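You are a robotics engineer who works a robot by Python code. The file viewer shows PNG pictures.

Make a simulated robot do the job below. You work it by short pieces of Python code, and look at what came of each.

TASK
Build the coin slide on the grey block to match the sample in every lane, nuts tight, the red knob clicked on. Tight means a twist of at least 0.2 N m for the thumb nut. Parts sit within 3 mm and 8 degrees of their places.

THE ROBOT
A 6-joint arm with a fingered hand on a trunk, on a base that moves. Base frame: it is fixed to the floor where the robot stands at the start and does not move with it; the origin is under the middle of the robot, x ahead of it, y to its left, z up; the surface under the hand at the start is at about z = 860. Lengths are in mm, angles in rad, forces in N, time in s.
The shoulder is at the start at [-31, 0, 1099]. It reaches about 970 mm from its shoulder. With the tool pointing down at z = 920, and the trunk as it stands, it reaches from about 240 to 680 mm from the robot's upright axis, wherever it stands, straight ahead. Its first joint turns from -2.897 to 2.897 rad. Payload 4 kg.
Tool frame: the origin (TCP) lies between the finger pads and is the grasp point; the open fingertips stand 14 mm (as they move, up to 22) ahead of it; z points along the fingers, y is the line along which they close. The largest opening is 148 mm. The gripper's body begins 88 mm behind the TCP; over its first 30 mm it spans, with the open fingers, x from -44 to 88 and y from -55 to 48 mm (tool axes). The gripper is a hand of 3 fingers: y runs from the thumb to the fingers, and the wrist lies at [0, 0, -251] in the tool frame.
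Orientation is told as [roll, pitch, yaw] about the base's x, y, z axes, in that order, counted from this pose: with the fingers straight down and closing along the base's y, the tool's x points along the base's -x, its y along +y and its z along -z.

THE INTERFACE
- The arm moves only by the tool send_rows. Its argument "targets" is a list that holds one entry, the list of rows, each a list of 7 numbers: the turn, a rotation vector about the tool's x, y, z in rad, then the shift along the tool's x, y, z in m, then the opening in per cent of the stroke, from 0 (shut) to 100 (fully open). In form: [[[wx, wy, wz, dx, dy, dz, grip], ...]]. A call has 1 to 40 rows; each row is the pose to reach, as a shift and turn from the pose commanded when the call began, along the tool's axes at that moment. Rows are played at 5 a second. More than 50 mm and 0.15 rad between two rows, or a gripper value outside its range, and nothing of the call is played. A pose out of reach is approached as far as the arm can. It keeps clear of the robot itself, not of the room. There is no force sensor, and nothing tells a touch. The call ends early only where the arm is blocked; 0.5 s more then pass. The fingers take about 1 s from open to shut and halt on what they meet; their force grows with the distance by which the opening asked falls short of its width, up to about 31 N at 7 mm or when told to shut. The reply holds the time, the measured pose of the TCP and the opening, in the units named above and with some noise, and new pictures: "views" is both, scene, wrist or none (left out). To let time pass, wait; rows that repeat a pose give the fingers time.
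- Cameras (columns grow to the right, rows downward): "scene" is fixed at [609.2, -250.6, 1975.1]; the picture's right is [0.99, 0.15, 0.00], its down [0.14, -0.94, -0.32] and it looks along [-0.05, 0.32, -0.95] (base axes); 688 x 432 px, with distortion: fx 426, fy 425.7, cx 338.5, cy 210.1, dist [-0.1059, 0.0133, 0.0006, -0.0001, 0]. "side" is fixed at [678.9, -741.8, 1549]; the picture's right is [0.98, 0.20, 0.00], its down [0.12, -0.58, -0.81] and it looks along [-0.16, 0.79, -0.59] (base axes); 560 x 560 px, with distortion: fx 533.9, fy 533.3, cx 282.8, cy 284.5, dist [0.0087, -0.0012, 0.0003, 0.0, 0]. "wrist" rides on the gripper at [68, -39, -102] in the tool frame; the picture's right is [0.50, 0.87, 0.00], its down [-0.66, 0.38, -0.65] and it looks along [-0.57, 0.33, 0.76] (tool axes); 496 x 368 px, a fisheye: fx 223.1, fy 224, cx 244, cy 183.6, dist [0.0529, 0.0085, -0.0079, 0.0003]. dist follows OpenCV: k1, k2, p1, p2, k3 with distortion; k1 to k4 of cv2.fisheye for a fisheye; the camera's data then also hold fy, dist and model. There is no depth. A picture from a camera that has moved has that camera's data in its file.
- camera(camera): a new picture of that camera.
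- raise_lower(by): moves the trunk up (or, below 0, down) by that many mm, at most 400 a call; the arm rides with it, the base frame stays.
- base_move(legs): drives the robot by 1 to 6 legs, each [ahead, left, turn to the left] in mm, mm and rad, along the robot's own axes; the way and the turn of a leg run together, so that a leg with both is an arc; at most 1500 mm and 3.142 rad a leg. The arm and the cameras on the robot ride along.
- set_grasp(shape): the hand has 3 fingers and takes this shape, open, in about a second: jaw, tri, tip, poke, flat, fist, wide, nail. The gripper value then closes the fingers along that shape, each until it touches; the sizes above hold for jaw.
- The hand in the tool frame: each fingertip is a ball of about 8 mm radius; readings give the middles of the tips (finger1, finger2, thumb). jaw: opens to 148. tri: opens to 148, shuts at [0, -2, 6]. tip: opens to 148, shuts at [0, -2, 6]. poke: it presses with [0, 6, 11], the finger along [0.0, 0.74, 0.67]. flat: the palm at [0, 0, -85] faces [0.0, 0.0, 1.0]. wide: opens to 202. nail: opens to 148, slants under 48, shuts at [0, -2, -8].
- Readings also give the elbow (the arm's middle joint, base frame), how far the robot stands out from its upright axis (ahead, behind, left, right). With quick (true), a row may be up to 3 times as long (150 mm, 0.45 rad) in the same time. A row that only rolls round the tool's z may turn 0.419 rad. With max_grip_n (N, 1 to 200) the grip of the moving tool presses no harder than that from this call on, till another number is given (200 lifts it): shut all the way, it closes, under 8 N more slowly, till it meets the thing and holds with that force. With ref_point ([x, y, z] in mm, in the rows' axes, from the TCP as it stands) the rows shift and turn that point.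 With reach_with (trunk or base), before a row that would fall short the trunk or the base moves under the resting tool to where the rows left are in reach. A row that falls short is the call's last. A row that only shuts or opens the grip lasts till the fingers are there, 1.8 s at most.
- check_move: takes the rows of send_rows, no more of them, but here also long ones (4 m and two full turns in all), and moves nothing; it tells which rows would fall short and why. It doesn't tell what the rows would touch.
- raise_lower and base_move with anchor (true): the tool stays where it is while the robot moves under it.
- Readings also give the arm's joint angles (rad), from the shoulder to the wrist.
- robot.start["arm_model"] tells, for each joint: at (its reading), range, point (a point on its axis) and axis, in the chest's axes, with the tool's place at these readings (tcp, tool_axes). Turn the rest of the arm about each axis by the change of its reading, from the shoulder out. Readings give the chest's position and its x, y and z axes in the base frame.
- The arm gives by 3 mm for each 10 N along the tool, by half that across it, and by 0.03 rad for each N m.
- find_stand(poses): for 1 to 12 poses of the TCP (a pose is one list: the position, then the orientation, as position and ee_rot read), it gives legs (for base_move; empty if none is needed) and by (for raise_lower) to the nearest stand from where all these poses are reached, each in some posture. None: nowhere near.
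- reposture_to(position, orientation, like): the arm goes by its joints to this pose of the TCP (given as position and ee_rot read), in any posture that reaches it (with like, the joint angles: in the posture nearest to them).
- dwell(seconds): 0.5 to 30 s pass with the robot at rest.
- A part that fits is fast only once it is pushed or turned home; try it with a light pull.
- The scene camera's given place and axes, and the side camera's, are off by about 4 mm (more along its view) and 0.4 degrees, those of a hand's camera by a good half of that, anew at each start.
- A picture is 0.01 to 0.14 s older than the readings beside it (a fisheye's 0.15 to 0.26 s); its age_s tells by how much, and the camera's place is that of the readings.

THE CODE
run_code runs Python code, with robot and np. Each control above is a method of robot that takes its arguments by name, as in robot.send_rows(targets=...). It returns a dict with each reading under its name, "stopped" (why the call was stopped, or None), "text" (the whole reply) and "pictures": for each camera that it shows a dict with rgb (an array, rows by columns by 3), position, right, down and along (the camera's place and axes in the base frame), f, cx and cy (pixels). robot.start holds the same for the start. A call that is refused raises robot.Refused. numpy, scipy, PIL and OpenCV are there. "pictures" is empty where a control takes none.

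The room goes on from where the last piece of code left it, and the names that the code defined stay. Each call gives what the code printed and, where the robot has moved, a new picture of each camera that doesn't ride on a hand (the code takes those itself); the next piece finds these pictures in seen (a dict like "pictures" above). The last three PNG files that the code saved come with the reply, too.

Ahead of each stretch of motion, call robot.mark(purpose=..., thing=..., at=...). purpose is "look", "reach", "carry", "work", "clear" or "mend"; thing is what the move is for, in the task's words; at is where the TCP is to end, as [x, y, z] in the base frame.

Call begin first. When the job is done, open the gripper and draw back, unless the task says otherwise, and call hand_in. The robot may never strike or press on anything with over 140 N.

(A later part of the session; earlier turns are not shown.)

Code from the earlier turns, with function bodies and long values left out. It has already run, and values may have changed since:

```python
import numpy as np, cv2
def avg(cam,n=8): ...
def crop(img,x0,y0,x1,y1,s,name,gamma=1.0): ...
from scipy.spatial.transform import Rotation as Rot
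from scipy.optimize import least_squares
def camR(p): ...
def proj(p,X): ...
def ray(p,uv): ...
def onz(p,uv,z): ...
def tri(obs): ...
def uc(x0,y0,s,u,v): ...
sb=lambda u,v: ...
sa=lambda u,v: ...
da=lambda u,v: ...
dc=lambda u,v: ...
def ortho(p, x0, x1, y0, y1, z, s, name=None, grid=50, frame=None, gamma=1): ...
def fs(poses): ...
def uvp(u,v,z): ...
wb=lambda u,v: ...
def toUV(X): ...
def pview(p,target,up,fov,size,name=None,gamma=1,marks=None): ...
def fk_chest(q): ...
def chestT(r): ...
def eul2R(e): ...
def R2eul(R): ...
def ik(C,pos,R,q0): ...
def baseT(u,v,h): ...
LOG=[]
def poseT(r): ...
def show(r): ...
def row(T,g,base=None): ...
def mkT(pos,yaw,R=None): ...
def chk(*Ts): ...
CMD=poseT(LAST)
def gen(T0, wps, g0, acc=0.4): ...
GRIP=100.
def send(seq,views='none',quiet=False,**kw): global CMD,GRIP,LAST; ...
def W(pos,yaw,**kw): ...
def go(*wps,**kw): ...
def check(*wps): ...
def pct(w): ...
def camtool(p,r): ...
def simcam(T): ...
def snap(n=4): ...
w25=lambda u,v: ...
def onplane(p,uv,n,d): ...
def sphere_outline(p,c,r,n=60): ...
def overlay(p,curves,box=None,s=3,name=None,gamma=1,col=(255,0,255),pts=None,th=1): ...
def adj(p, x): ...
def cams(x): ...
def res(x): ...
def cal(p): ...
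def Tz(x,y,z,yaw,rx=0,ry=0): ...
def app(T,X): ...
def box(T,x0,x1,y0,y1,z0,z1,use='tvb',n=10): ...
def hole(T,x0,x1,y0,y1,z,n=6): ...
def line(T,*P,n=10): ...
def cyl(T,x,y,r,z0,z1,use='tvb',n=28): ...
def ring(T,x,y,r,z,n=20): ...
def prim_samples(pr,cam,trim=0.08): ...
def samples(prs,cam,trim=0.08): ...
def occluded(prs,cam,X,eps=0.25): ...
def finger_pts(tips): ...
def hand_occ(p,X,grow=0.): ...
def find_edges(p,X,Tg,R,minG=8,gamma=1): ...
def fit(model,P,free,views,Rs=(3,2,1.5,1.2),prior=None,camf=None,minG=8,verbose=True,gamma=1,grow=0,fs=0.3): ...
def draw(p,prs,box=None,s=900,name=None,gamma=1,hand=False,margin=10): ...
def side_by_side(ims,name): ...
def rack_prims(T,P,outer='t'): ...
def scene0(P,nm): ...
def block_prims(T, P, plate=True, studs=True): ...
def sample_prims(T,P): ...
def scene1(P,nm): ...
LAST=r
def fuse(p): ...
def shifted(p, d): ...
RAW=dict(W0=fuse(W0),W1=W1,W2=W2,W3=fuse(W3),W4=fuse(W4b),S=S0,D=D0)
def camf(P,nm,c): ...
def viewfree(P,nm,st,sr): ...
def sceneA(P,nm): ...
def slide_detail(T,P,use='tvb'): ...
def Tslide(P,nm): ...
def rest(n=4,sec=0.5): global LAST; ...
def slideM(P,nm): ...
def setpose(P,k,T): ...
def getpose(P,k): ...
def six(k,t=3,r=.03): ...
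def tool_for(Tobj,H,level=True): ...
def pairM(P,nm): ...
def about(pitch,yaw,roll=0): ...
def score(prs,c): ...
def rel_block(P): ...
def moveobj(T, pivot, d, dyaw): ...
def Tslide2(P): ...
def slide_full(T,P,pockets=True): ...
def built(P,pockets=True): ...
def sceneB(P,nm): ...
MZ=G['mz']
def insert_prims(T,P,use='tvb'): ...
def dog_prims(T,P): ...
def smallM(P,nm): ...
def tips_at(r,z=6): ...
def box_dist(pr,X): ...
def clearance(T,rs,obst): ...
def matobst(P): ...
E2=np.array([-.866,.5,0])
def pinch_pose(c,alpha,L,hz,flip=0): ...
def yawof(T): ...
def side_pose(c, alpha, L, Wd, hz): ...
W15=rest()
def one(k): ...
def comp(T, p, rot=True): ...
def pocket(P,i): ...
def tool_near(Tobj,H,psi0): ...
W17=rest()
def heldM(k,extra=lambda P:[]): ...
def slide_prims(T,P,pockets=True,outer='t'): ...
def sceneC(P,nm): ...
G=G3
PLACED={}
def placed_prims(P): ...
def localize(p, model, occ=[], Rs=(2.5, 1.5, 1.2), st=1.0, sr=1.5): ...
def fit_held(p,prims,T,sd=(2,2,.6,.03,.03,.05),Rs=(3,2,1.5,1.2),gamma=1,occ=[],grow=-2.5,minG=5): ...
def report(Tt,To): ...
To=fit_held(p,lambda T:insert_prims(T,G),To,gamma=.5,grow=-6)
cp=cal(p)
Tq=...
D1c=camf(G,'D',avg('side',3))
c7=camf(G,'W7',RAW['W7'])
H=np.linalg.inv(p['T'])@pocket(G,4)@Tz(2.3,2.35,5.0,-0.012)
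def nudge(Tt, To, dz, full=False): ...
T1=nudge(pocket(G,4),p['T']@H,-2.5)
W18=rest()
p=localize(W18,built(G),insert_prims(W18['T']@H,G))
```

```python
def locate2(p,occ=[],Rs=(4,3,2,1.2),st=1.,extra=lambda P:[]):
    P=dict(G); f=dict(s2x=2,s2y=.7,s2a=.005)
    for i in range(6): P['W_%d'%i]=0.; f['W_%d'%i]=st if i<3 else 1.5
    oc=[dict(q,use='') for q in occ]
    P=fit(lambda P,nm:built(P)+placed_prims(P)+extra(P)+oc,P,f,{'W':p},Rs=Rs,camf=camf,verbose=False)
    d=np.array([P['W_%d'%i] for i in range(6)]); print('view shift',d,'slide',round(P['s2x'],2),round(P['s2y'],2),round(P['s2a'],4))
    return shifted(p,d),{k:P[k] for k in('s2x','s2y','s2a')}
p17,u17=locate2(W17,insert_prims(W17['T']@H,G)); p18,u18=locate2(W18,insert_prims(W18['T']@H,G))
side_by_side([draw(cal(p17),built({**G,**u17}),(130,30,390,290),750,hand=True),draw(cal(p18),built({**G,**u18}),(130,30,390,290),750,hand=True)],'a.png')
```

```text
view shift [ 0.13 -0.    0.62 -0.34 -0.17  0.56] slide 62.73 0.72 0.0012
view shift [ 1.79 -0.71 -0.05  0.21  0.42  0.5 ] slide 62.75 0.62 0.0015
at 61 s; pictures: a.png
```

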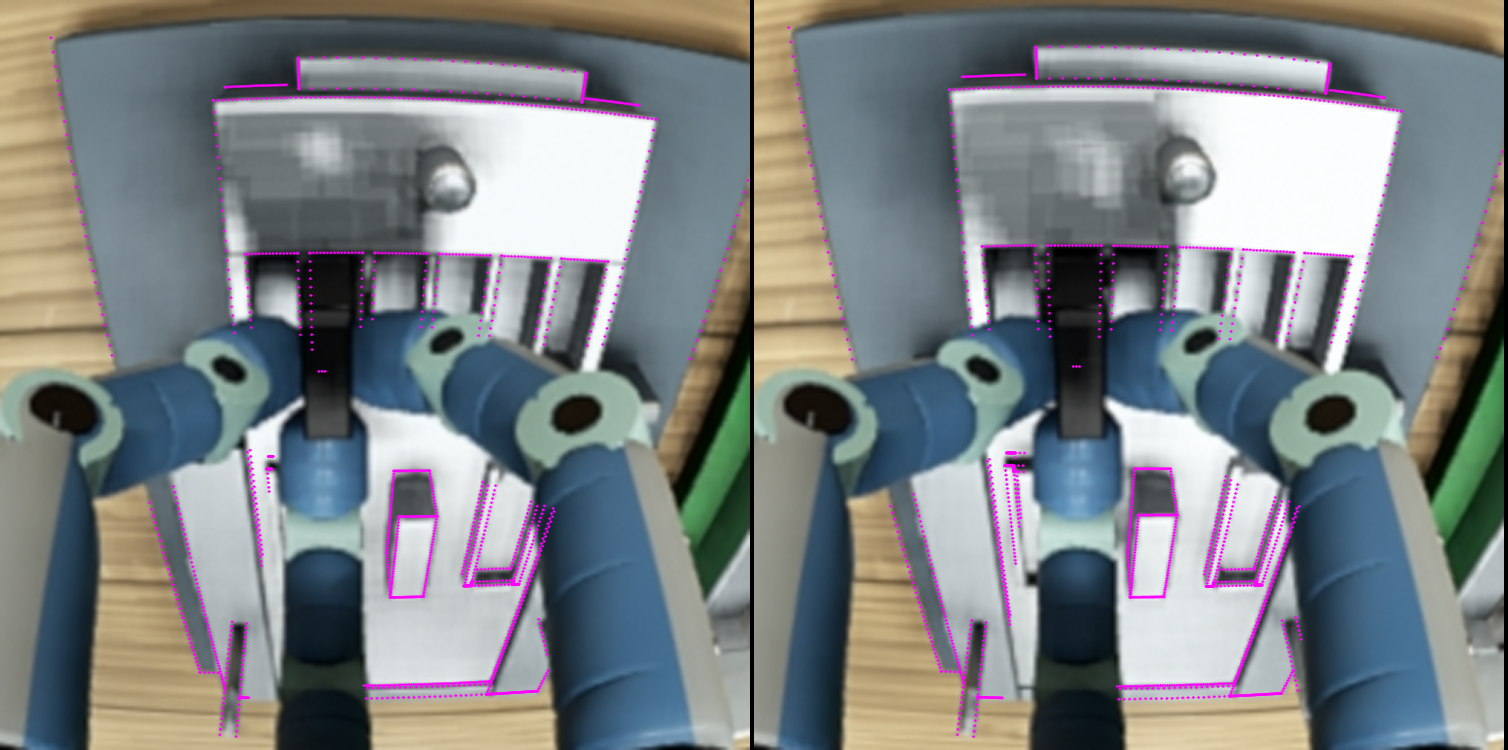

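```python
d,e=report(pocket(G,4),p18['T']@H)
Tn=nudge(pocket(G,4),p18['T']@H,0)
T1=CMD.copy(); T1[:3,3]+=0.8*(Tn[:3,3]-CMD[:3,3])+[0,0,-1]; T2=T1.copy(); T2[2,3]-=8
go(dict(T=T1,v=1.5,b=.3),dict(T=T2,v=2.5))
W19=rest()
p19,u=locate2(W19,insert_prims(W19['T']@H,G))
d,e=report(pocket(G,4),p19['T']@H)
side_by_side([overlay(W19,[],(205,100,285,200),7,gamma=.5),draw(cal(p19),insert_prims(p19['T']@H,G)+[built(G)[2+4]],(205,100,285,200),7,gamma=.5)],'a.png')
```

```text
part in target frame [-0.05 -1.22  3.52] roll,pitch,yaw mrad [ 1. -0. -2.]
t 62.3 pos [880.8, 416.0, 908.7] rot [-0.004, 0.0, 2.351] dev [ 0.66 -0.75  0.36] [ 3. -3. -3.] w 9.2 tips [[10.8, 5.9, 5.8], [-10.4, 6.0, 5.9], [-0.7, -12.5, 5.7]]
["joints allow a turn about the tool's z of: [0.524, -5.236]"]
rest pos [880.63 415.76 908.53] rot [  -3.87    0.2  2351.8 ] dev [ 0.49 -0.98  0.19] [ 2.6 -2.9 -2.6] w 9.2 [[10.8, 5.9, 5.8], [-10.4, 6.0, 5.9], [-0.7, -12.5, 5.7]]
view shift [ 0.4   0.79 -0.02  0.07 -0.7  -0.31] slide 62.69 0.6 0.0019
part in target frame [ 0.61 -0.64 -4.1 ] roll,pitch,yaw mrad [ 1. -1. -3.]
at 63 s; pictures: scene, side, a.png
```

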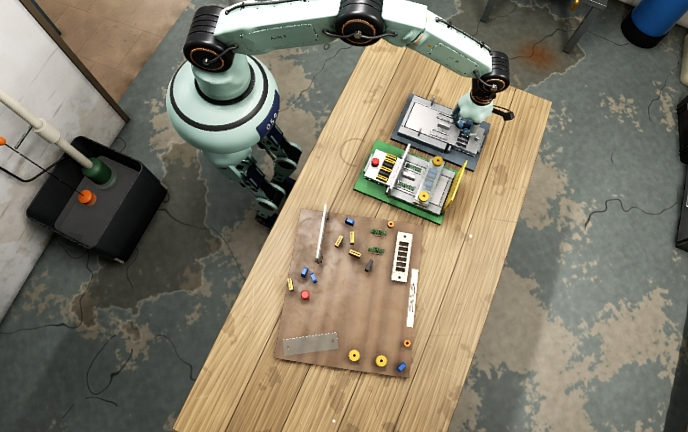

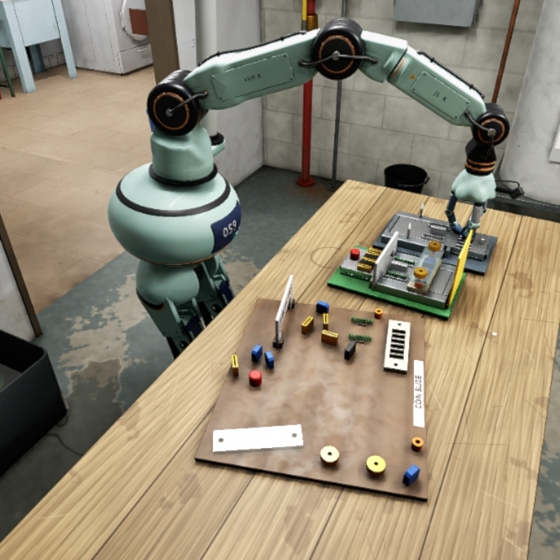

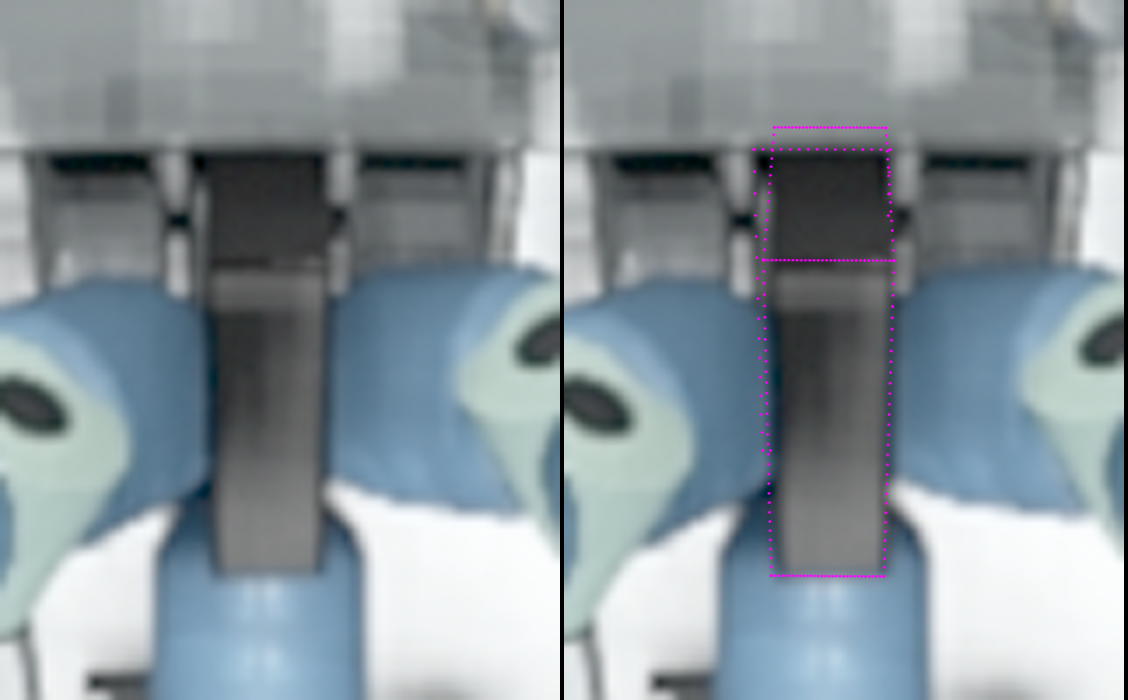

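```python
T1=CMD.copy(); T1[2,3]-=2
robot.mark(purpose='clear',thing='black blank',at=(T1[:3,3]+[0,0,50]).tolist())
send([(T1,0),(T1,pct(24))],quiet=True)
y0=yawof(CMD)-2*np.pi; p0=CMD[:3,3].copy()
go(W(p0+[0,0,22],y0,v=12,b=8),W(p0+[-8,0,55],y0+.1,v=20,g=pct(48)))
W20=rest()
PLACED['K1']=('ins',4)
p20,u=locate2(W20)
To=fit_held(p20,lambda T:insert_prims(T,G,'t'),pocket(G,4)@Tz(0,0,-G['sH'],0),sd=(1,1,3,.02,.02,.03),gamma=.6,grow=0); report(pocket(G,4),To)
D1c=camf(G,'D',avg('side',2))
side_by_side([draw(cal(p20),insert_prims(To,G,'t'),(170,60,320,190),5,gamma=.6),draw(D1c,insert_prims(To,G,'t'),(445,205,505,255),12,gamma=.7)],'a.png')
```

```text
t 66.0 pos [872.2, 416.7, 961.2] rot [0.0, -0.001, 2.453] dev [ 0.06 -0.05 -0.14] [ 1.  1. -1.] w 48.4 tips [[27.9, 16.9, 5.4], [-27.9, 16.3, 5.7], [-0.5, -31.6, 5.8]]
["joints allow a turn about the tool's z of: [0.698, -5.236]"]
rest pos [872.46 416.54 960.82] rot [  -1.46   -0.69 2452.39] dev [ 0.33 -0.2  -0.52] [ 1.6 -0.4 -2. ] w 48.4 [[27.9, 16.9, 5.4], [-27.9, 16.3, 5.7], [-0.5, -31.6, 5.8]]
view shift [ 1.31  0.88 -0.74 -0.04  0.91 -0.3 ] slide 63.39 0.82 0.0019
h0=-0.28(0.67) h1=-0.49(0.43) h2=-4.46(1.21) h3=0.0049(0.0180) h4=-0.0149(0.0149) h5=-0.0088(0.0134)
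   W:32/0.32
part in target frame [ -0.28  -0.49 -15.61] roll,pitch,yaw mrad [  5. -15.  -9.]
at 66 s; pictures: scene, side, a.png
```

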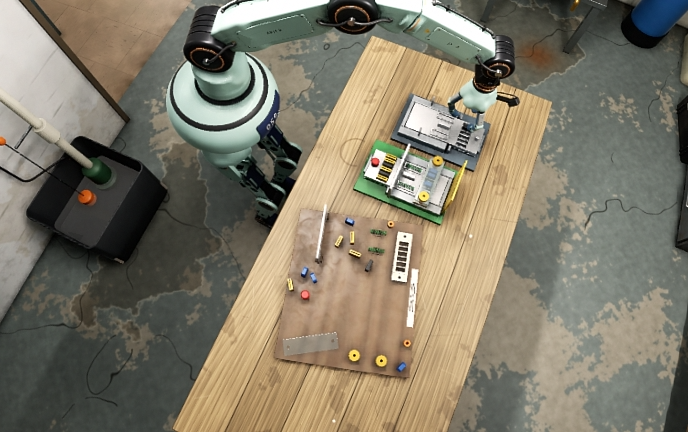

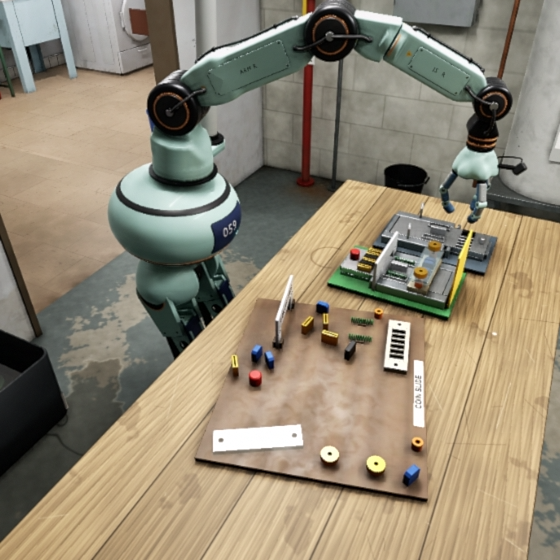

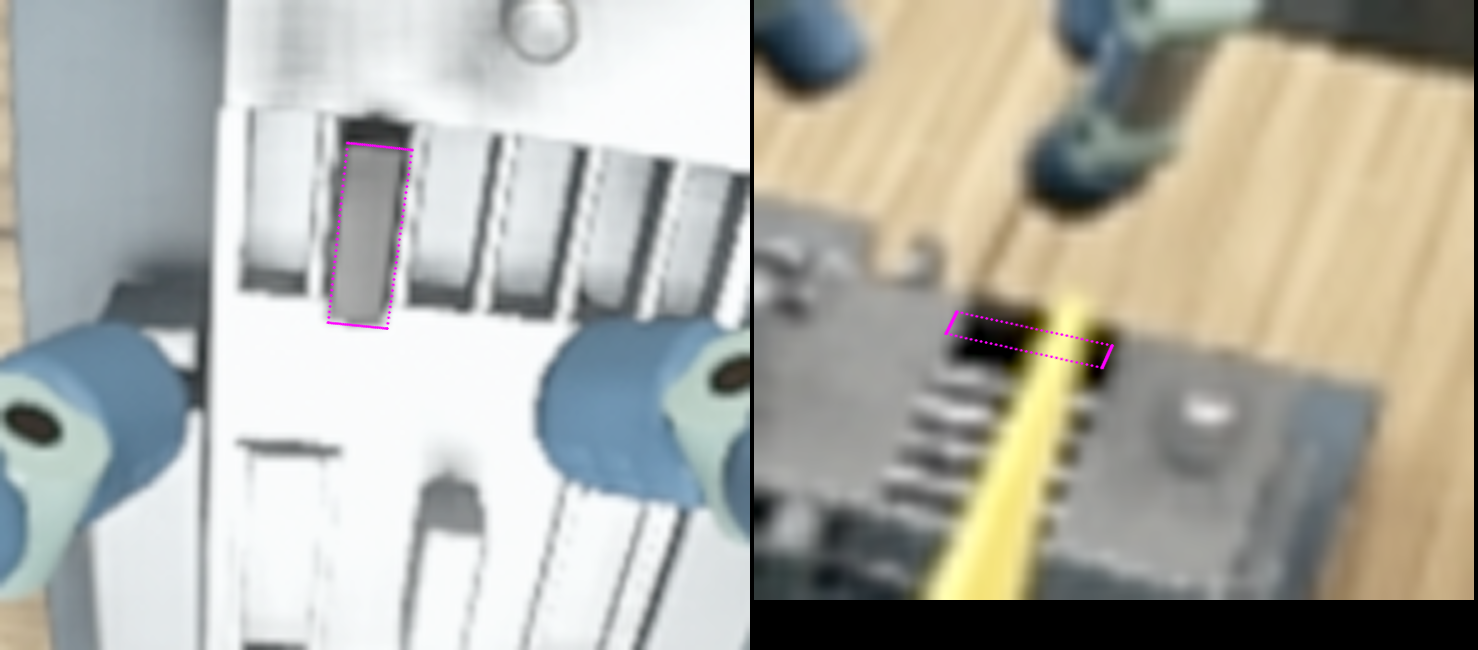

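```python
G.update(u)
def unwrap_yaw(T,ref): 
    y=yawof(T); return ref+(y-ref+np.pi)%(2*np.pi)-np.pi
PSI=y0+.1
def approach(k,flip,L,hz=18,via=None,hover=30):
    global PSI
    Tg,psi,rc=pinch_pose([G[k+'x'],G[k+'y']],G[k+'a'],L,MZ+hz,flip); pg=Tg[:3,3]
    ob=matobst(G); ob.pop(k); print(k,'psi',np.degrees(psi),'clear',clearance(Tg,[rc+5,rc],ob))
    p0=CMD[:3,3]; f=lambda t:PSI+(psi-PSI)*t
    wp=[W([760,375,985],f(.2),b=60,g=pct(2*(rc+5)-16)),W(via or [pg[0]+25,pg[1]+110,985],f(.8),b=60),W(pg+[0,0,hover+25],psi,b=18),W(pg+[0,0,hover],psi,v=16)]
    check(*wp); robot.mark(purpose='reach',thing=NAME[k[0]],at=pg.tolist()); go(*wp,quiet=True); PSI=psi
    return rest()
NAME=dict(B='brass insert',K='black blank',D='blue dog',C='spring',O='spacer',R='red knob',F='face plate')
Wa=approach('B4',-1,30)
def mat_others(P,k): return [dict(q,use='') for kk,prs in matobst(P).items() if kk!=k for q in prs]
Pk=fit(lambda P,nm:one('B4')(P,nm)+mat_others(G,'B4'),G,{'B4x':2,'B4y':2,'B4a':.05},{'W':cal(Wa)},Rs=(3,2,1.2),gamma=.7)
print(G['B4x'],G['B4y'],G['B4a'])
draw(cal(Wa),smallM(Pk,''),(60,0,440,300),1000,'a.png',hand=True,gamma=.7);
```

```text
B4 psi -314.04661207615675 clear (3.1, 'K2', 'T', 4, 31.55889145496536)
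17 rows: would fall short: row 14, 15, 16, 17 (row 14: joint 6 at its end (1 is at the shoulder); short by 19.0 mm and 0.07 rad; no clear posture reaches the last pose from here; it does with the base 100.0 mm ahead and 0.0 to the left; it does with the tool turned by [-0.262, 0.0, 0.0] rad about the base axes; with reach_with the robot looks for a place from which the rows are in reach)
rest pos [628.17  62.92 961.8 ] rot [ -5.2  -17.57 952.1 ] dev [ 9.25 47.12 42.38] [ 10.2 -15.3 150. ] w 48.3 [[27.9, 16.9, 5.4], [-27.0, 16.1, 6.0], [-0.5, -31.6, 5.8]]
B4x=615.76(0.10) B4y=2.72(0.09) B4a=-0.2423(0.0098)
   W:48/0.20
615.7018422479536 2.9229441200546704 -0.2451596294793312
at 70 s; pictures: scene, side, a.png
```

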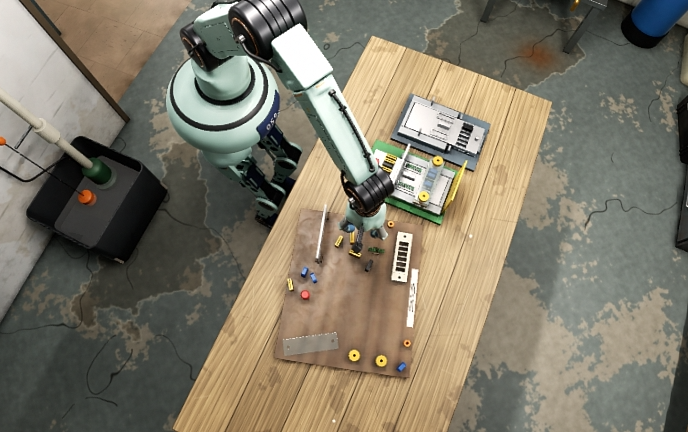

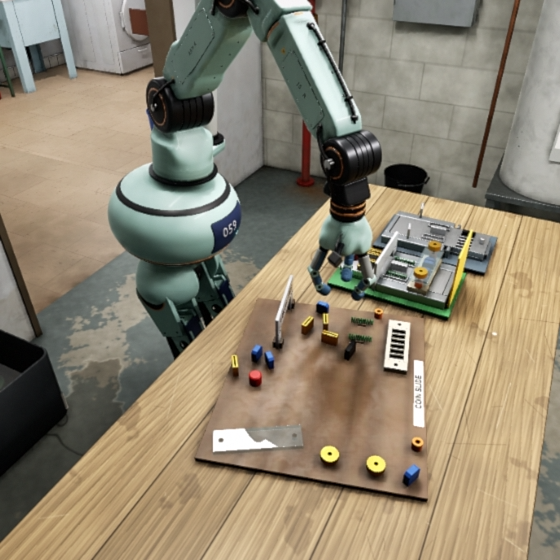

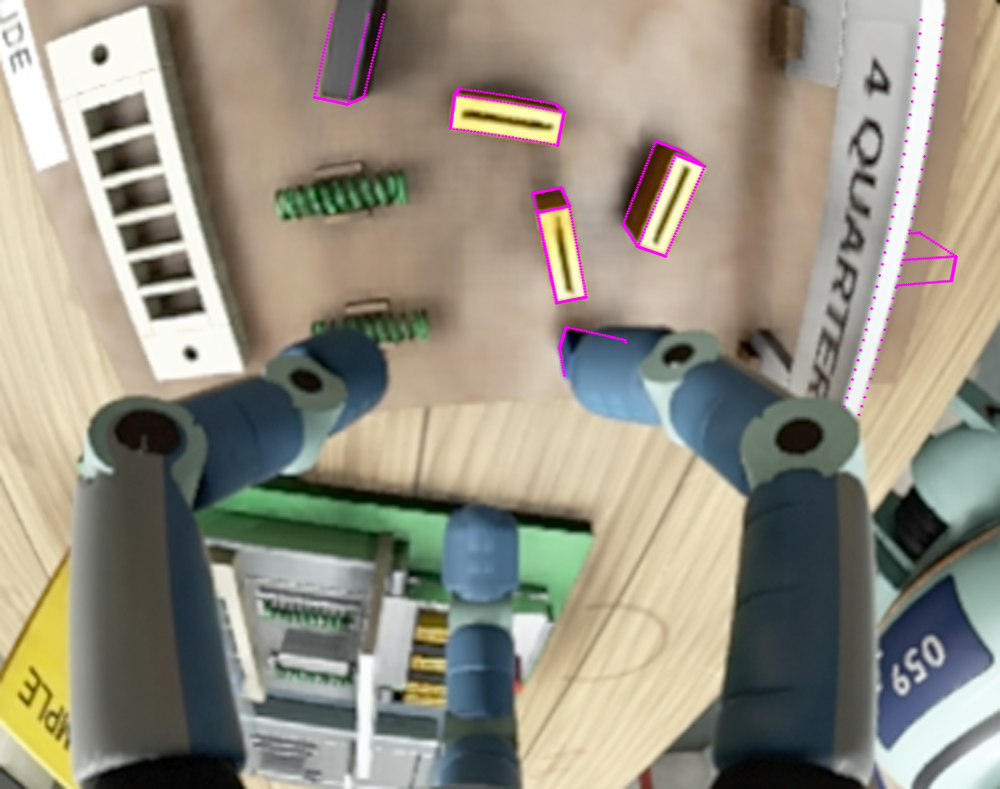

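```python
print(LOG[-1]['text'][-700:]); print(LOG[-1]['stopped'])
r=robot.check_move(targets=[[[0,0,0,0,0,0,GRIP]]]); print(r['text']); print(app(Wa['T'],Wa['r']['fingertips']))
```

```text
.9, 63.6, 961.8]
ee_rot: [-0.005, -0.017, 0.955]
gripper_width: 48.3
shape: jaw
fingertips: [[27.9, 16.9, 5.4], [-27.0, 16.1, 6.0], [-0.5, -31.6, 5.8]]
joint angles: [0.497, 0.632, 0.0, 1.651, 0.077, 0.791, 3.009]
elbow: [418.2, 240.5, 1430.2]
out of reach, approached as far as the arm can: row 14 (row 14: joint 6 at its end (1 is at the shoulder); short by 28.0 mm and 0.105 rad)
joints allow a turn about the tool's z of: [0.0, -5.934]
trunk travel left (down, up): [-313.0, 4.0]
robot x, y, heading: [214.2, 400.6, -0.2]
stands out: [542.0, 260.0, 349.0, 362.0]
chest position: [176.5, 412.7, 1168.8]
chest axes: [[0.9775, -0.1973, -0.0748], [0.1978, 0.9802, -0.0004], [0.0734, -0.0144, 0.9972]]
None
every row is in reach
fingertips at the last pose, as now bent (base frame): [[598.0, 47.0, 954.0], [630.0, 92.0, 955.0], [654.0, 42.0, 954.0]]
[[598.31  50.06 955.83]
 [630.8   94.32 956.2 ]
 [654.29  45.07 956.18]]
at 70 s; pictures: scene, side
```

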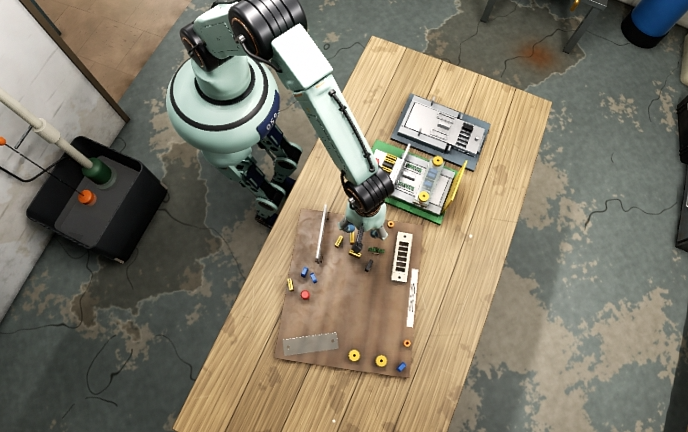

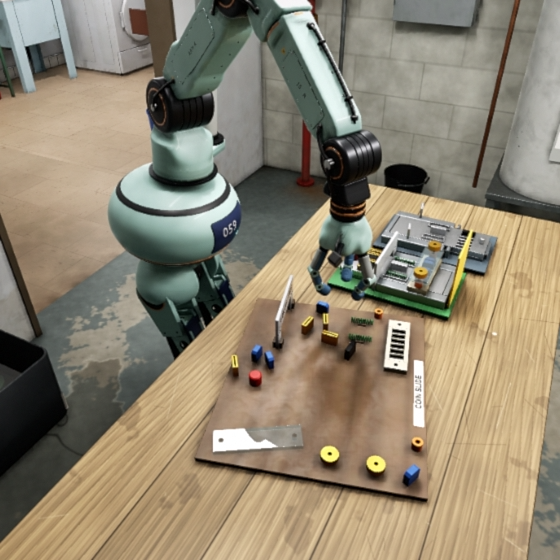

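```python
import ast,re
def sync():
    global CMD
    rng=np.random.default_rng(1); Q=[]
    for i in range(10):
        D=np.eye(4); D[:3,:3]=Rot.from_rotvec([[0,0,0],[0,0,2.5],[2.5,0,0],[0,2.5,0],[0,0,-2]][i%5]).as_matrix(); D[:3,3]=rng.normal(size=3)*(400 if i>1 else 3)
        t=robot.check_move(targets=[[row(D,GRIP,np.eye(4))]])['text']
        Q.append((D,np.array(ast.literal_eval(t.split('(base frame):')[-1].strip().split('\n')[0]))))
    M=poseT(LAST); tips=np.array(LAST['fingertips'])
    def Tof(x): T=M.copy(); T[:3,3]+=x[:3]; T[:3,:3]=Rot.from_rotvec(x[3:6]/1000).as_matrix()@M[:3,:3]; return T
    s=least_squares(lambda x:np.r_[np.concatenate([(app(Tof(x)@D,tips+x[6:].reshape(3,3))-Y).ravel() for D,Y in Q]),x[6:]*.1],np.zeros(15))
    CMD=Tof(s.x); print('cmd - meas',s.x[:6],'rms',s.fun.std().round(2))
sync()
def send(seq,views='none',quiet=False,**kw):
    global CMD,LAST,GRIP
    for i in range(0,len(seq),40):
        part=seq[i:i+40]
        r=robot.send_rows(targets=[[row(T,g) for T,g in part]],views=views,**kw)
        LAST=r; LOG.append({k:v for k,v in r.items() if k!='pictures'}); GRIP=part[-1][1]
        if r['stopped'] or 'out of reach' in r['text']:
            print('STOPPED',r['text']); sync(); raise RuntimeError('move ended short')
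        CMD=part[-1][0].copy()
    if not quiet:
        M=poseT(r); print('t',r['clock'],'pos',r['position'],'dev',M[:3,3]-CMD[:3,3],'w',r['gripper_width'],'tips',r['fingertips'])
    return r
def check(*wps):
    seq=gen(CMD,list(wps),GRIP); idx=np.unique(np.linspace(0,len(seq)-1,min(40,len(seq))).astype(int))
    t=robot.check_move(targets=[[row(*seq[i]) for i in idx]])['text'].split('\n')[0]
    if not t.startswith('every row is in reach'): raise RuntimeError(t)
    return seq
def pinch_near(k,L,hz,psi_deg):
    c=[pinch_pose([G[k+'x'],G[k+'y']],G[k+'a'],L,MZ+hz,f) for f in range(-3,4)]
    return min(c,key=lambda q:abs(np.degrees(q[1])-psi_deg))
G.update({k:Pk[k] for k in('B4x','B4y','B4a')})
PSI=unwrap_yaw(CMD,-5.3)
Tg,psi,rc=pinch_near('B1',30,18,-190); pg=Tg[:3,3]; print(PSI,psi)
f=lambda t:PSI+(psi-PSI)*t
wp=[W([590,10,985],f(.25),b=40),W([485,-85,985],f(.85),b=35),W(pg+[0,0,55],psi,b=15),W(pg+[0,0,30],psi,v=16)]
check(*wp); robot.mark(purpose='reach',thing='brass insert',at=pg.tolist()); go(*wp,quiet=True); PSI=psi
Wb=rest()
def refit(k,p):
    P=fit(lambda P,nm:one(k)(P,nm)+mat_others(G,k),G,{k+'x':2,k+'y':2,k+'a':.06},{'W':cal(p)},Rs=(3,2,1.2),gamma=.7,minG=5)
    print('moved',[round(P[k+c]-G[k+c],3) for c in 'xya']); G.update({k+c:P[k+c] for c in 'xya'})
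refit('B1',Wb)
draw(cal(Wb),smallM(G,''),(110,40,390,260),800,'a.png',hand=True,gamma=.7);
```

```text
cmd - meas [-0.69 -2.39 -1.9   3.48  2.04  1.68] rms 0.26
-5.329566511978505 -3.3162987231841945
rest pos [ 450.82 -105.47  919.36] rot [  -1.13   -0.82 2965.61] dev [ 0.19  1.18 -0.06] [ 1.3  0.6 -1.3] w 48.3 [[27.9, 16.9, 5.4], [-27.0, 16.1, 6.0], [-0.5, -31.6, 5.8]]
B1x=462.57(0.15) B1y=-102.71(0.12) B1a=-1.2275(0.0158)
   W:46/0.35
moved [np.float64(-0.54), np.float64(-0.601), np.float64(-0.006)]
at 75 s; pictures: scene, side, a.png
```

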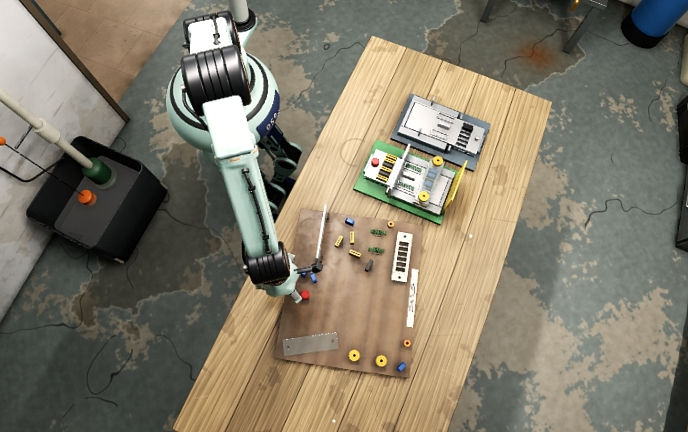

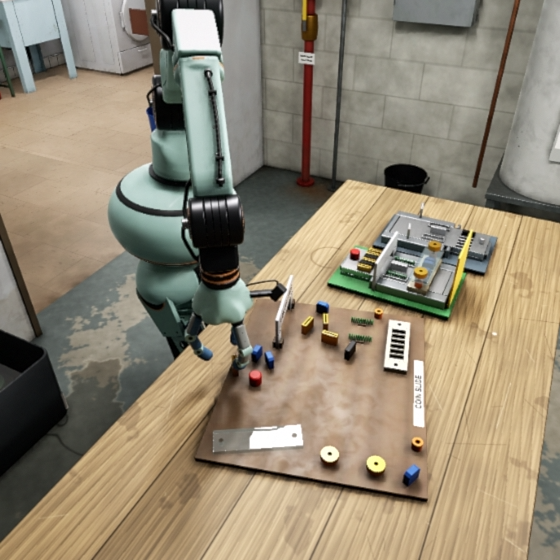

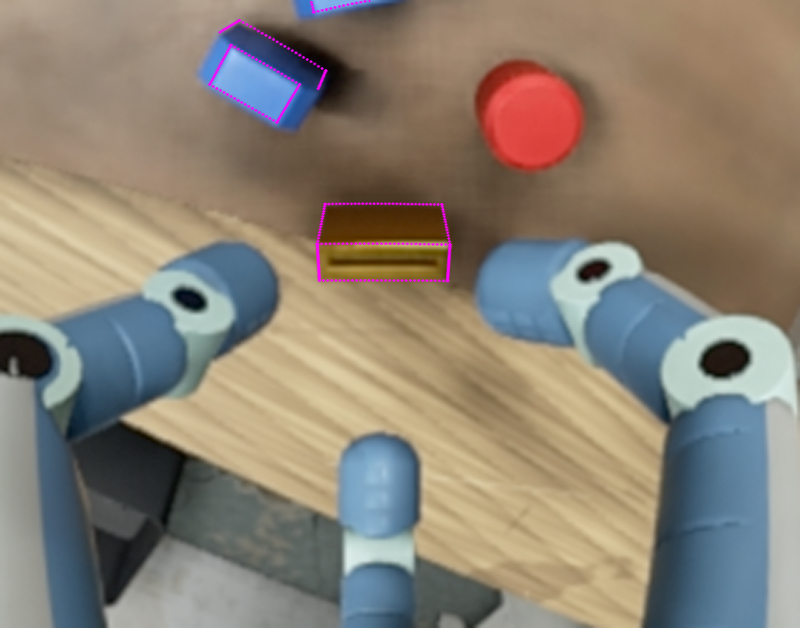

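```python
def pinch_pose(c,alpha,L,hz,flip=0):
    rc=(L/2+7.3)/.866; psi=alpha-np.radians(120)+flip*np.pi; R=eul2R([0,0,psi])
    return mkT(np.array([c[0],c[1],hz+6])+R@(E2*rc/2),psi),psi,rc
Tg,psi,rc=pinch_near('B1',30,18,-190)
T1=comp(Tg,Wb); T0_=T1.copy(); T0_[2,3]+=16
go(dict(T=T0_,v=10,b=4),dict(T=T1,v=7),quiet=True)
Wc=rest()
refit('B1',Wc)
EL=np.array([.5,.866,0]) # along the part, thumb to finger1
def inhand(T,To,r):
    tp=app(np.linalg.inv(To)@T,r['fingertips']); print('tips in part frame F1,F2,T',tp.round(1).tolist()); return tp
tp=inhand(Wc['T'],getpose(G,'B1'),Wc['r'])
c=app(np.linalg.inv(Wc['T']),getpose(G,'B1')[:3,3]); print('part centre: toward camera',-c@E2,'along',c@EL,'below',c[2])
```

```text
rest pos [ 451.   -107.07  888.36] rot [  -2.06   -1.32 2966.3 ] dev [ 0.74  1.16 -1.06] [3.5 1.6 3.7] w 48.3 [[27.9, 16.9, 5.4], [-27.0, 16.1, 6.0], [-0.5, -31.6, 5.8]]
B1x=463.77(0.12) B1y=-102.25(0.10) B1a=-1.2651(0.0114)
   W:42/0.34
moved [np.float64(1.196), np.float64(0.462), np.float64(-0.038)]
tips in part frame F1,F2,T [[28.6, 3.3, 17.5], [2.5, -45.0, 16.9], [-27.5, 0.5, 17.2]]
part centre: toward camera 13.648178442963447 along -0.11320500622472592 below 22.939271703237978
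at 77 s; pictures: scene, side
```

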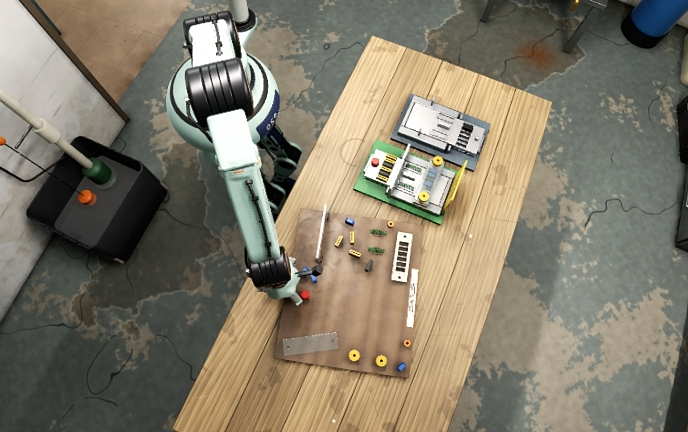

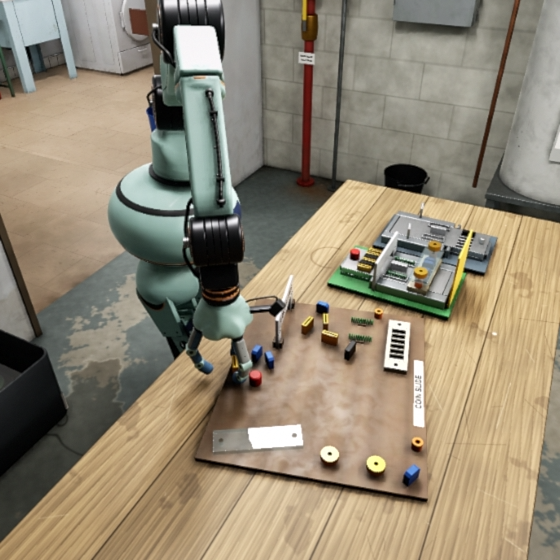

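```python
T1=CMD.copy(); T1[:3,3]-=T1[:3,:3]@E2*0.8
send([(T1,0)],max_grip_n=5)
Wd=rest()
To=fit_held(Wd,lambda T:insert_prims(T,G),getpose(G,'B1'),sd=(2,2,.5,.05,.02,.06),gamma=.7)
report(getpose(G,'B1'),To); inhand(Wd['T'],To,Wd['r'])
draw(cal(Wd),insert_prims(To,G),(170,100,320,230),800,'a.png',gamma=.6);
```

```text
t 78.0 pos [450.8, -107.2, 888.8] dev [-0.21  0.76 -0.62] w 31.3 tips [[23.9, 14.4, 6.5], [-14.5, 7.8, 6.0], [1.0, -25.2, 6.7]]
rest pos [ 450.93 -107.14  889.04] rot [  -2.28   -1.41 2965.92] dev [-0.08  0.81 -0.38] [3.7 1.6 3.3] w 26.8 [[23.9, 14.4, 6.5], [-7.4, 4.8, 6.3], [1.0, -25.2, 6.7]]
h0=1.35(0.35) h1=-0.91(0.58) h2=-0.06(0.46) h3=0.0053(0.0207) h4=-0.0022(0.0170) h5=-0.0288(0.0296)
   W:25/0.63
part in target frame [ 1.35 -0.91 -0.06] roll,pitch,yaw mrad [  5.  -2. -29.]
tips in part frame F1,F2,T [[23.2, 2.5, 17.0], [0.9, -21.5, 17.5], [-22.4, -0.8, 17.1]]
at 79 s; pictures: scene, side, a.png
```

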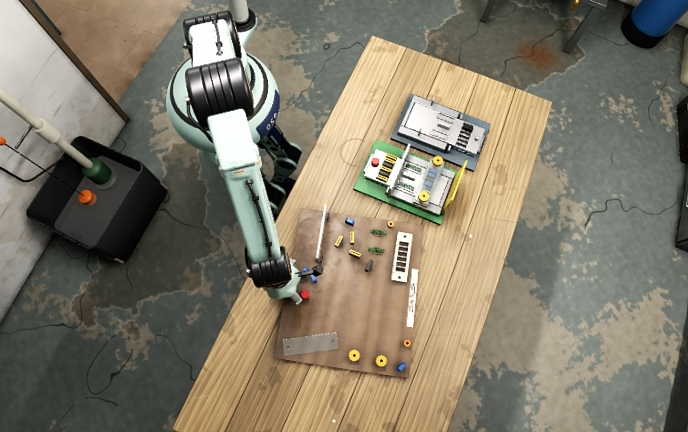

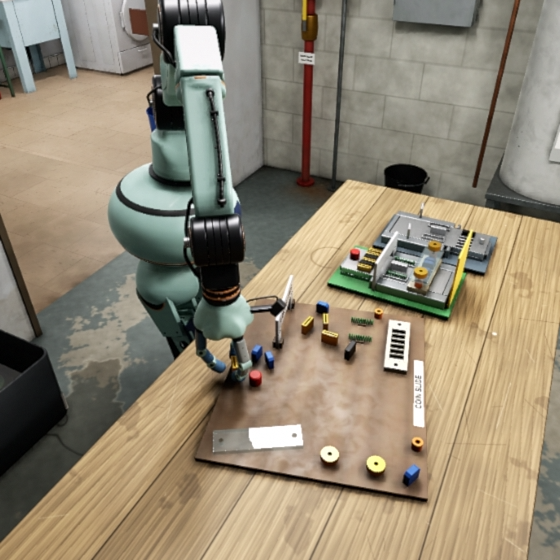

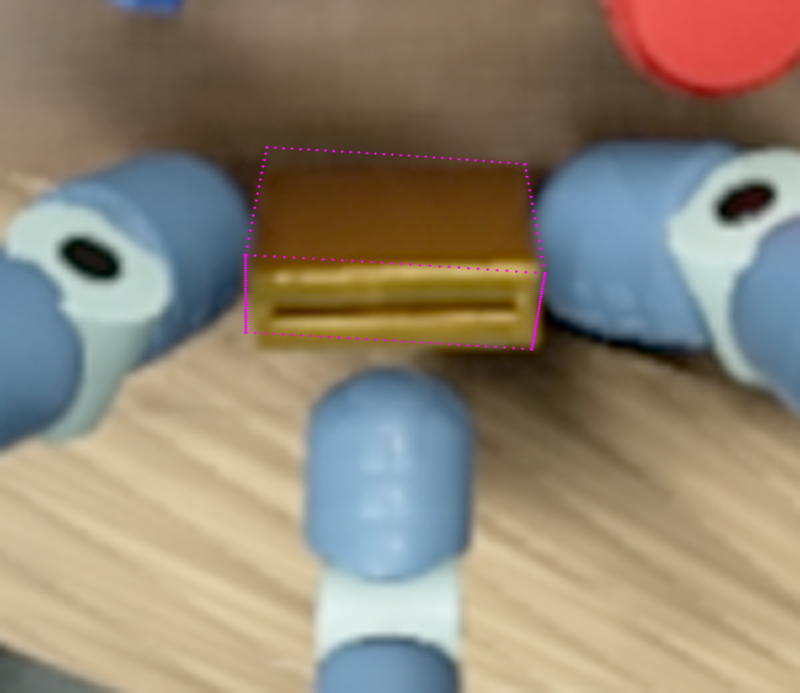

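```python
def coarse(c,prims,T,sd,gamma=1,occ=[],grow=-2.5,N=1500,piv=None,seed=0):
    im=255*(c['rgb'].astype(np.float32)/255)**gamma; im=cv2.GaussianBlur(im,(0,0),.6).astype(np.float32)
    gx=cv2.Sobel(im,cv2.CV_32F,1,0,ksize=1)/2; gy=cv2.Sobel(im,cv2.CV_32F,0,1,ksize=1)/2
    prs=prims(T); X,Tg,vis=samples(prs,c['position']); vis&=~occluded(prs+occ,c['position'],X)&~hand_occ(c,X,grow)
    Xl=app(np.linalg.inv(T),X[vis]); uv=proj(c,X[vis]); t=proj(c,X[vis]+.2*Tg[vis])-uv; t/=np.linalg.norm(t,axis=1)[:,None]; n=np.stack([-t[:,1],t[:,0]],1)
    sd=np.array(sd,float); pv=np.zeros(3) if piv is None else np.array(piv,float); rng=np.random.default_rng(seed)
    def sc(Z):
        D=Z*sd; R=Rot.from_euler('xyz',D[:,3:]).as_matrix(); Y=np.einsum('kij,nj->kni',R,Xl-pv)+pv+D[:,None,:3]
        U=proj(c,app(T,Y)).astype(np.float32)
        g=cv2.remap(gx,U[...,0],U[...,1],cv2.INTER_LINEAR)*n[None,:,0,None]+cv2.remap(gy,U[...,0],U[...,1],cv2.INTER_LINEAR)*n[None,:,1,None]
        return np.log(np.sqrt(np.linalg.norm(g,axis=2)).mean(1))-0.012*(Z**2).sum(1)
    Z=rng.normal(size=(N,6)); s=sc(Z)
    for k in(.5,.3,.2,.1,.05):
        top=Z[np.argsort(-s)[:30]]; Z=np.r_[top,np.repeat(top,25,0)+rng.normal(size=(750,6))*k]; s=sc(Z)
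    D=Z[s.argmax()]*sd; M=Tz(0,0,0,D[5],D[3],D[4]); M[:3,3]=pv-M[:3,:3]@pv+D[:3]
    return T@M
def fit_held(p,prims,T,sd=(2,2,.6,.03,.03,.05),Rs=(1.5,1.2,1.0),gamma=1,occ=[],grow=-2.5,minG=4,piv=(0,0,0),verbose=False):
    occ=[dict(q,use='') for q in occ if q['k'] in('box','cyl')]; Pv=Tz(*piv,0); Pi=np.linalg.inv(Pv)
    T1=coarse(cal(p),prims,T,sd,gamma,occ,grow,piv=piv); D=Pi@np.linalg.inv(T)@T1@Pv
    x=np.r_[D[:3,3],Rot.from_matrix(D[:3,:3]).as_euler('xyz')]
    P={'h%d'%i:x[i] for i in range(6)}
    Tf=lambda P:T@Pv@Tz(P['h0'],P['h1'],P['h2'],P['h5'],P['h3'],P['h4'])@Pi
    P=fit(lambda P,nm:prims(Tf(P))+occ,P,{'h%d'%i:sd[i] for i in range(6)},{'W':cal(p)},Rs=Rs,gamma=gamma,grow=grow,minG=minG,prior={'h%d'%i:0 for i in range(6)},verbose=verbose)
    return Tf(P)
INS=lambda T:insert_prims(T,G)
T_ini=getpose(G,'B1')
ims=[]
for p in (Wb,Wc,Wd):
    To=fit_held(p,INS,T_ini,sd=(2,2,.7,.1 if p is Wd else .003,.01,.06),gamma=.7,piv=(0,0,17),verbose=True,grow=-4)
    report(T_ini,To); inhand(p['T'],To,p['r'])
    ims.append(draw(cal(p),INS(To),None,480,gamma=.6))
side_by_side(ims,'a.png')
```

```text
h0=0.05(0.12) h1=-0.96(0.30) h2=-0.05(0.56) h3=-0.0004(0.0030) h4=-0.0007(0.0092) h5=0.0565(0.0138)
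   W:41/0.31
part in target frame [ 0.06 -0.97 -0.05] roll,pitch,yaw mrad [-0. -1. 57.]
tips in part frame F1,F2,T [[27.3, 3.0, 48.5], [-1.6, -43.7, 48.0], [-28.9, 3.5, 48.3]]
h0=0.08(0.10) h1=0.16(0.30) h2=-0.59(0.44) h3=-0.0003(0.0030) h4=0.0037(0.0092) h5=0.0435(0.0116)
   W:41/0.19
part in target frame [ 0.02  0.16 -0.59] roll,pitch,yaw mrad [-0.  4. 44.]
tips in part frame F1,F2,T [[28.7, 1.9, 18.2], [0.5, -45.2, 17.5], [-27.5, 1.6, 17.7]]
h0=1.52(0.11) h1=-1.91(0.31) h2=-0.10(0.48) h3=-0.0344(0.0123) h4=-0.0006(0.0093) h5=0.0795(0.0131)
   W:47/0.36
part in target frame [ 1.57 -2.49 -0.09] roll,pitch,yaw mrad [-34.  -1.  80.]
tips in part frame F1,F2,T [[23.2, 0.9, 17.2], [-1.5, -20.5, 16.7], [-22.5, 2.5, 17.2]]
at 79 s; pictures: a.png
```

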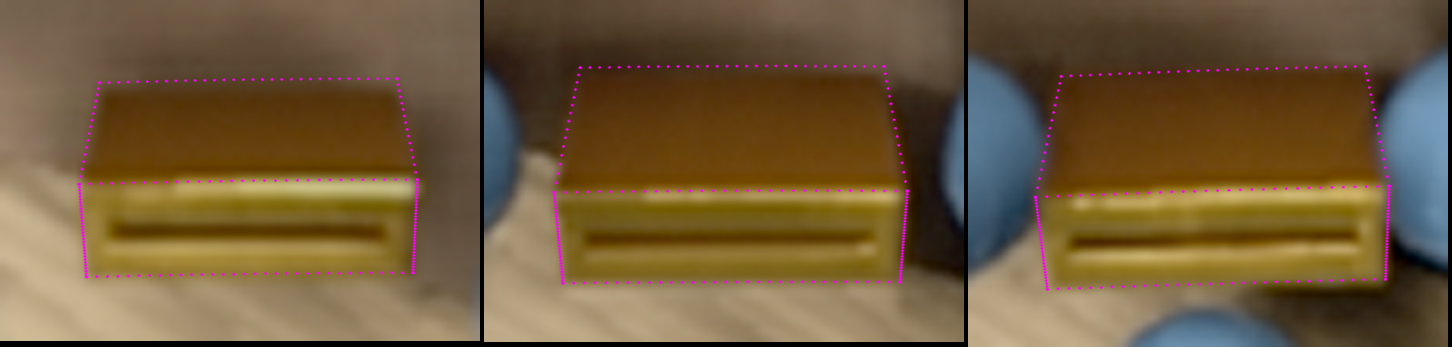

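```python
H=np.linalg.inv(Wd['T'])@To
Th,psi=tool_near(pocket(G,3)@Tz(0,0,8,0),H,np.radians(-136)); ph=Th[:3,3]
robot.mark(purpose='carry',thing='brass insert',at=(ph-[0,0,14]).tolist())
p0=CMD[:3,3].copy(); y0=unwrap_yaw(CMD,PSI)
go(W(p0+[0,0,10],y0,v=6,b=4),W(p0+[0,0,45],y0,v=16),quiet=True)
We=rest()
To=fit_held(We,INS,We['T']@H,sd=(2,2,1,.15,.02,.06),gamma=.7,piv=(0,0,17),verbose=True,grow=-4)
report(We['T']@H,To); inhand(We['T'],To,We['r']); print(Rot.from_matrix(To[:3,:3]).as_euler('xyz')*1000)
draw(cal(We),INS(To),(170,100,320,230),600,'a.png',gamma=.6);
```

```text
rest pos [ 451.58 -107.67  933.75] rot [  -1.72   -1.37 2966.83] dev [ 0.57  0.28 -0.67] [1.9 1.  4.2] w 23.9 [[21.0, 12.6, 5.5], [-1.2, 1.0, 3.0], [0.5, -23.1, 5.7]]
h0=-0.08(0.10) h1=-1.54(0.32) h2=-0.21(0.53) h3=-0.0222(0.0082) h4=-0.0099(0.0134) h5=-0.0184(0.0134)
   W:35/0.11
part in target frame [ 0.08 -1.92 -0.21] roll,pitch,yaw mrad [-22. -10. -18.]
tips in part frame F1,F2,T [[20.2, 1.2, 18.2], [-1.1, -11.9, 20.2], [-20.9, 2.1, 18.6]]
[  -56.78   -11.57 -1202.75]
at 81 s; pictures: scene, side, a.png
```

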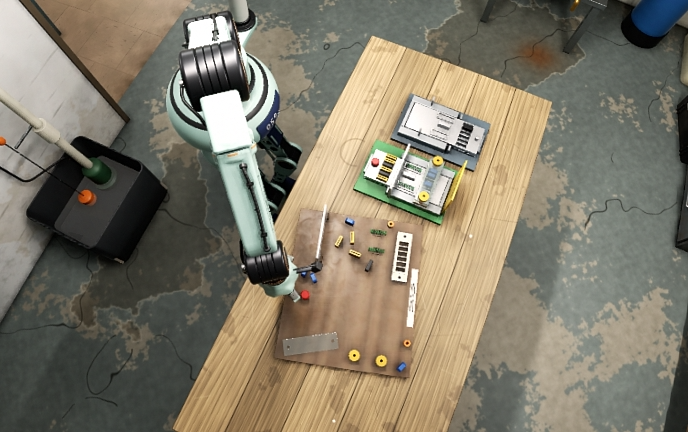

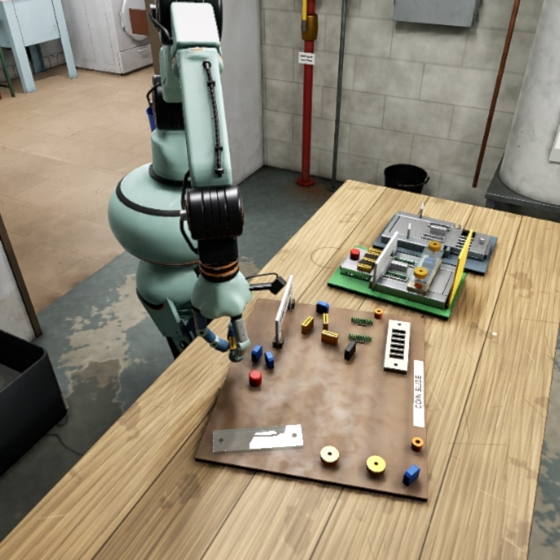

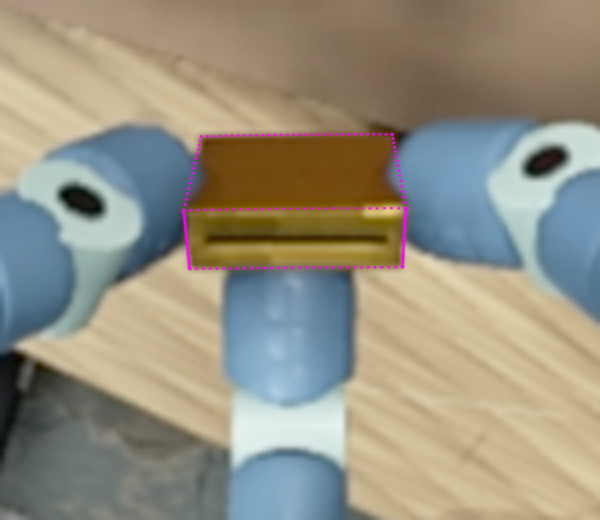

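```python
H=np.linalg.inv(We['T'])@To
def carry_to(Tt,H,psi_deg,up=None,hover=8,zc=985):
    global PSI
    Th,psi=tool_near(Tt@Tz(0,0,hover,0),H,np.radians(psi_deg)); ph=Th[:3,3]
    p0=CMD[:3,3].copy(); y0=unwrap_yaw(CMD,PSI); f=lambda t:y0+(psi-y0)*t
    wp=([W(p0+[0,0,10],y0,v=6,b=4),W(p0+[0,0,40],y0,v=16,b=10)] if up else [])
    wp+=[W([p0[0],p0[1]+5,zc],f(.05),v=28,b=25),W([720,345,zc+8],f(.8),b=90),W(ph+[-6,0,50],psi,b=25),W(ph,psi,v=14)]
    check(*wp); go(*wp,quiet=True); PSI=psi
def measure(Tt_f,H,prims,sd=(1.5,1.5,.7,.06,.02,.04),gamma=.7,piv=(0,0,17),box=(170,90,320,230),name='a.png',loc=None):
    p0=rest(); p,u=(loc or locate2)(p0,prims(p0['T']@H)); G.update(u)
    env=[q for q in placed_prims(G)]
    To=fit_held(p,prims,p['T']@H,sd=sd,gamma=gamma,piv=piv,grow=-4,occ=env)
    print(' slip:',end=' '); report(p['T']@H,To); d,e=report(Tt_f(),To)
    if name: draw(cal(p),prims(To)+[q for q in built(G)[2:8]]+[dict(q,use='t') for q in env],box,750,name,gamma=gamma*.85)
    return p,To,d,e
carry_to(pocket(G,3),H,-136)
p,To,d,e=measure(lambda:pocket(G,3),H,INS)
```

```text
rest pos [883.86 392.22 922.66] rot [    0.57    -2.03 -2383.68] dev [0.67 0.03 1.12] [-1.8  1.1  0.9] w 23.5 [[22.2, 11.6, 5.9], [-1.2, -0.1, 3.3], [0.5, -23.1, 5.7]]
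view shift [ 1.18 -0.06 -0.32 -0.05  0.04 -0.77] slide 63.96 0.35 0.0027
 slip: part in target frame [-0.11  0.65 -0.04] roll,pitch,yaw mrad [-3. 10. 21.]
part in target frame [1.11 1.48 8.7 ] roll,pitch,yaw mrad [-62.  -2.  20.]
at 86 s; pictures: scene, side, a.png
```

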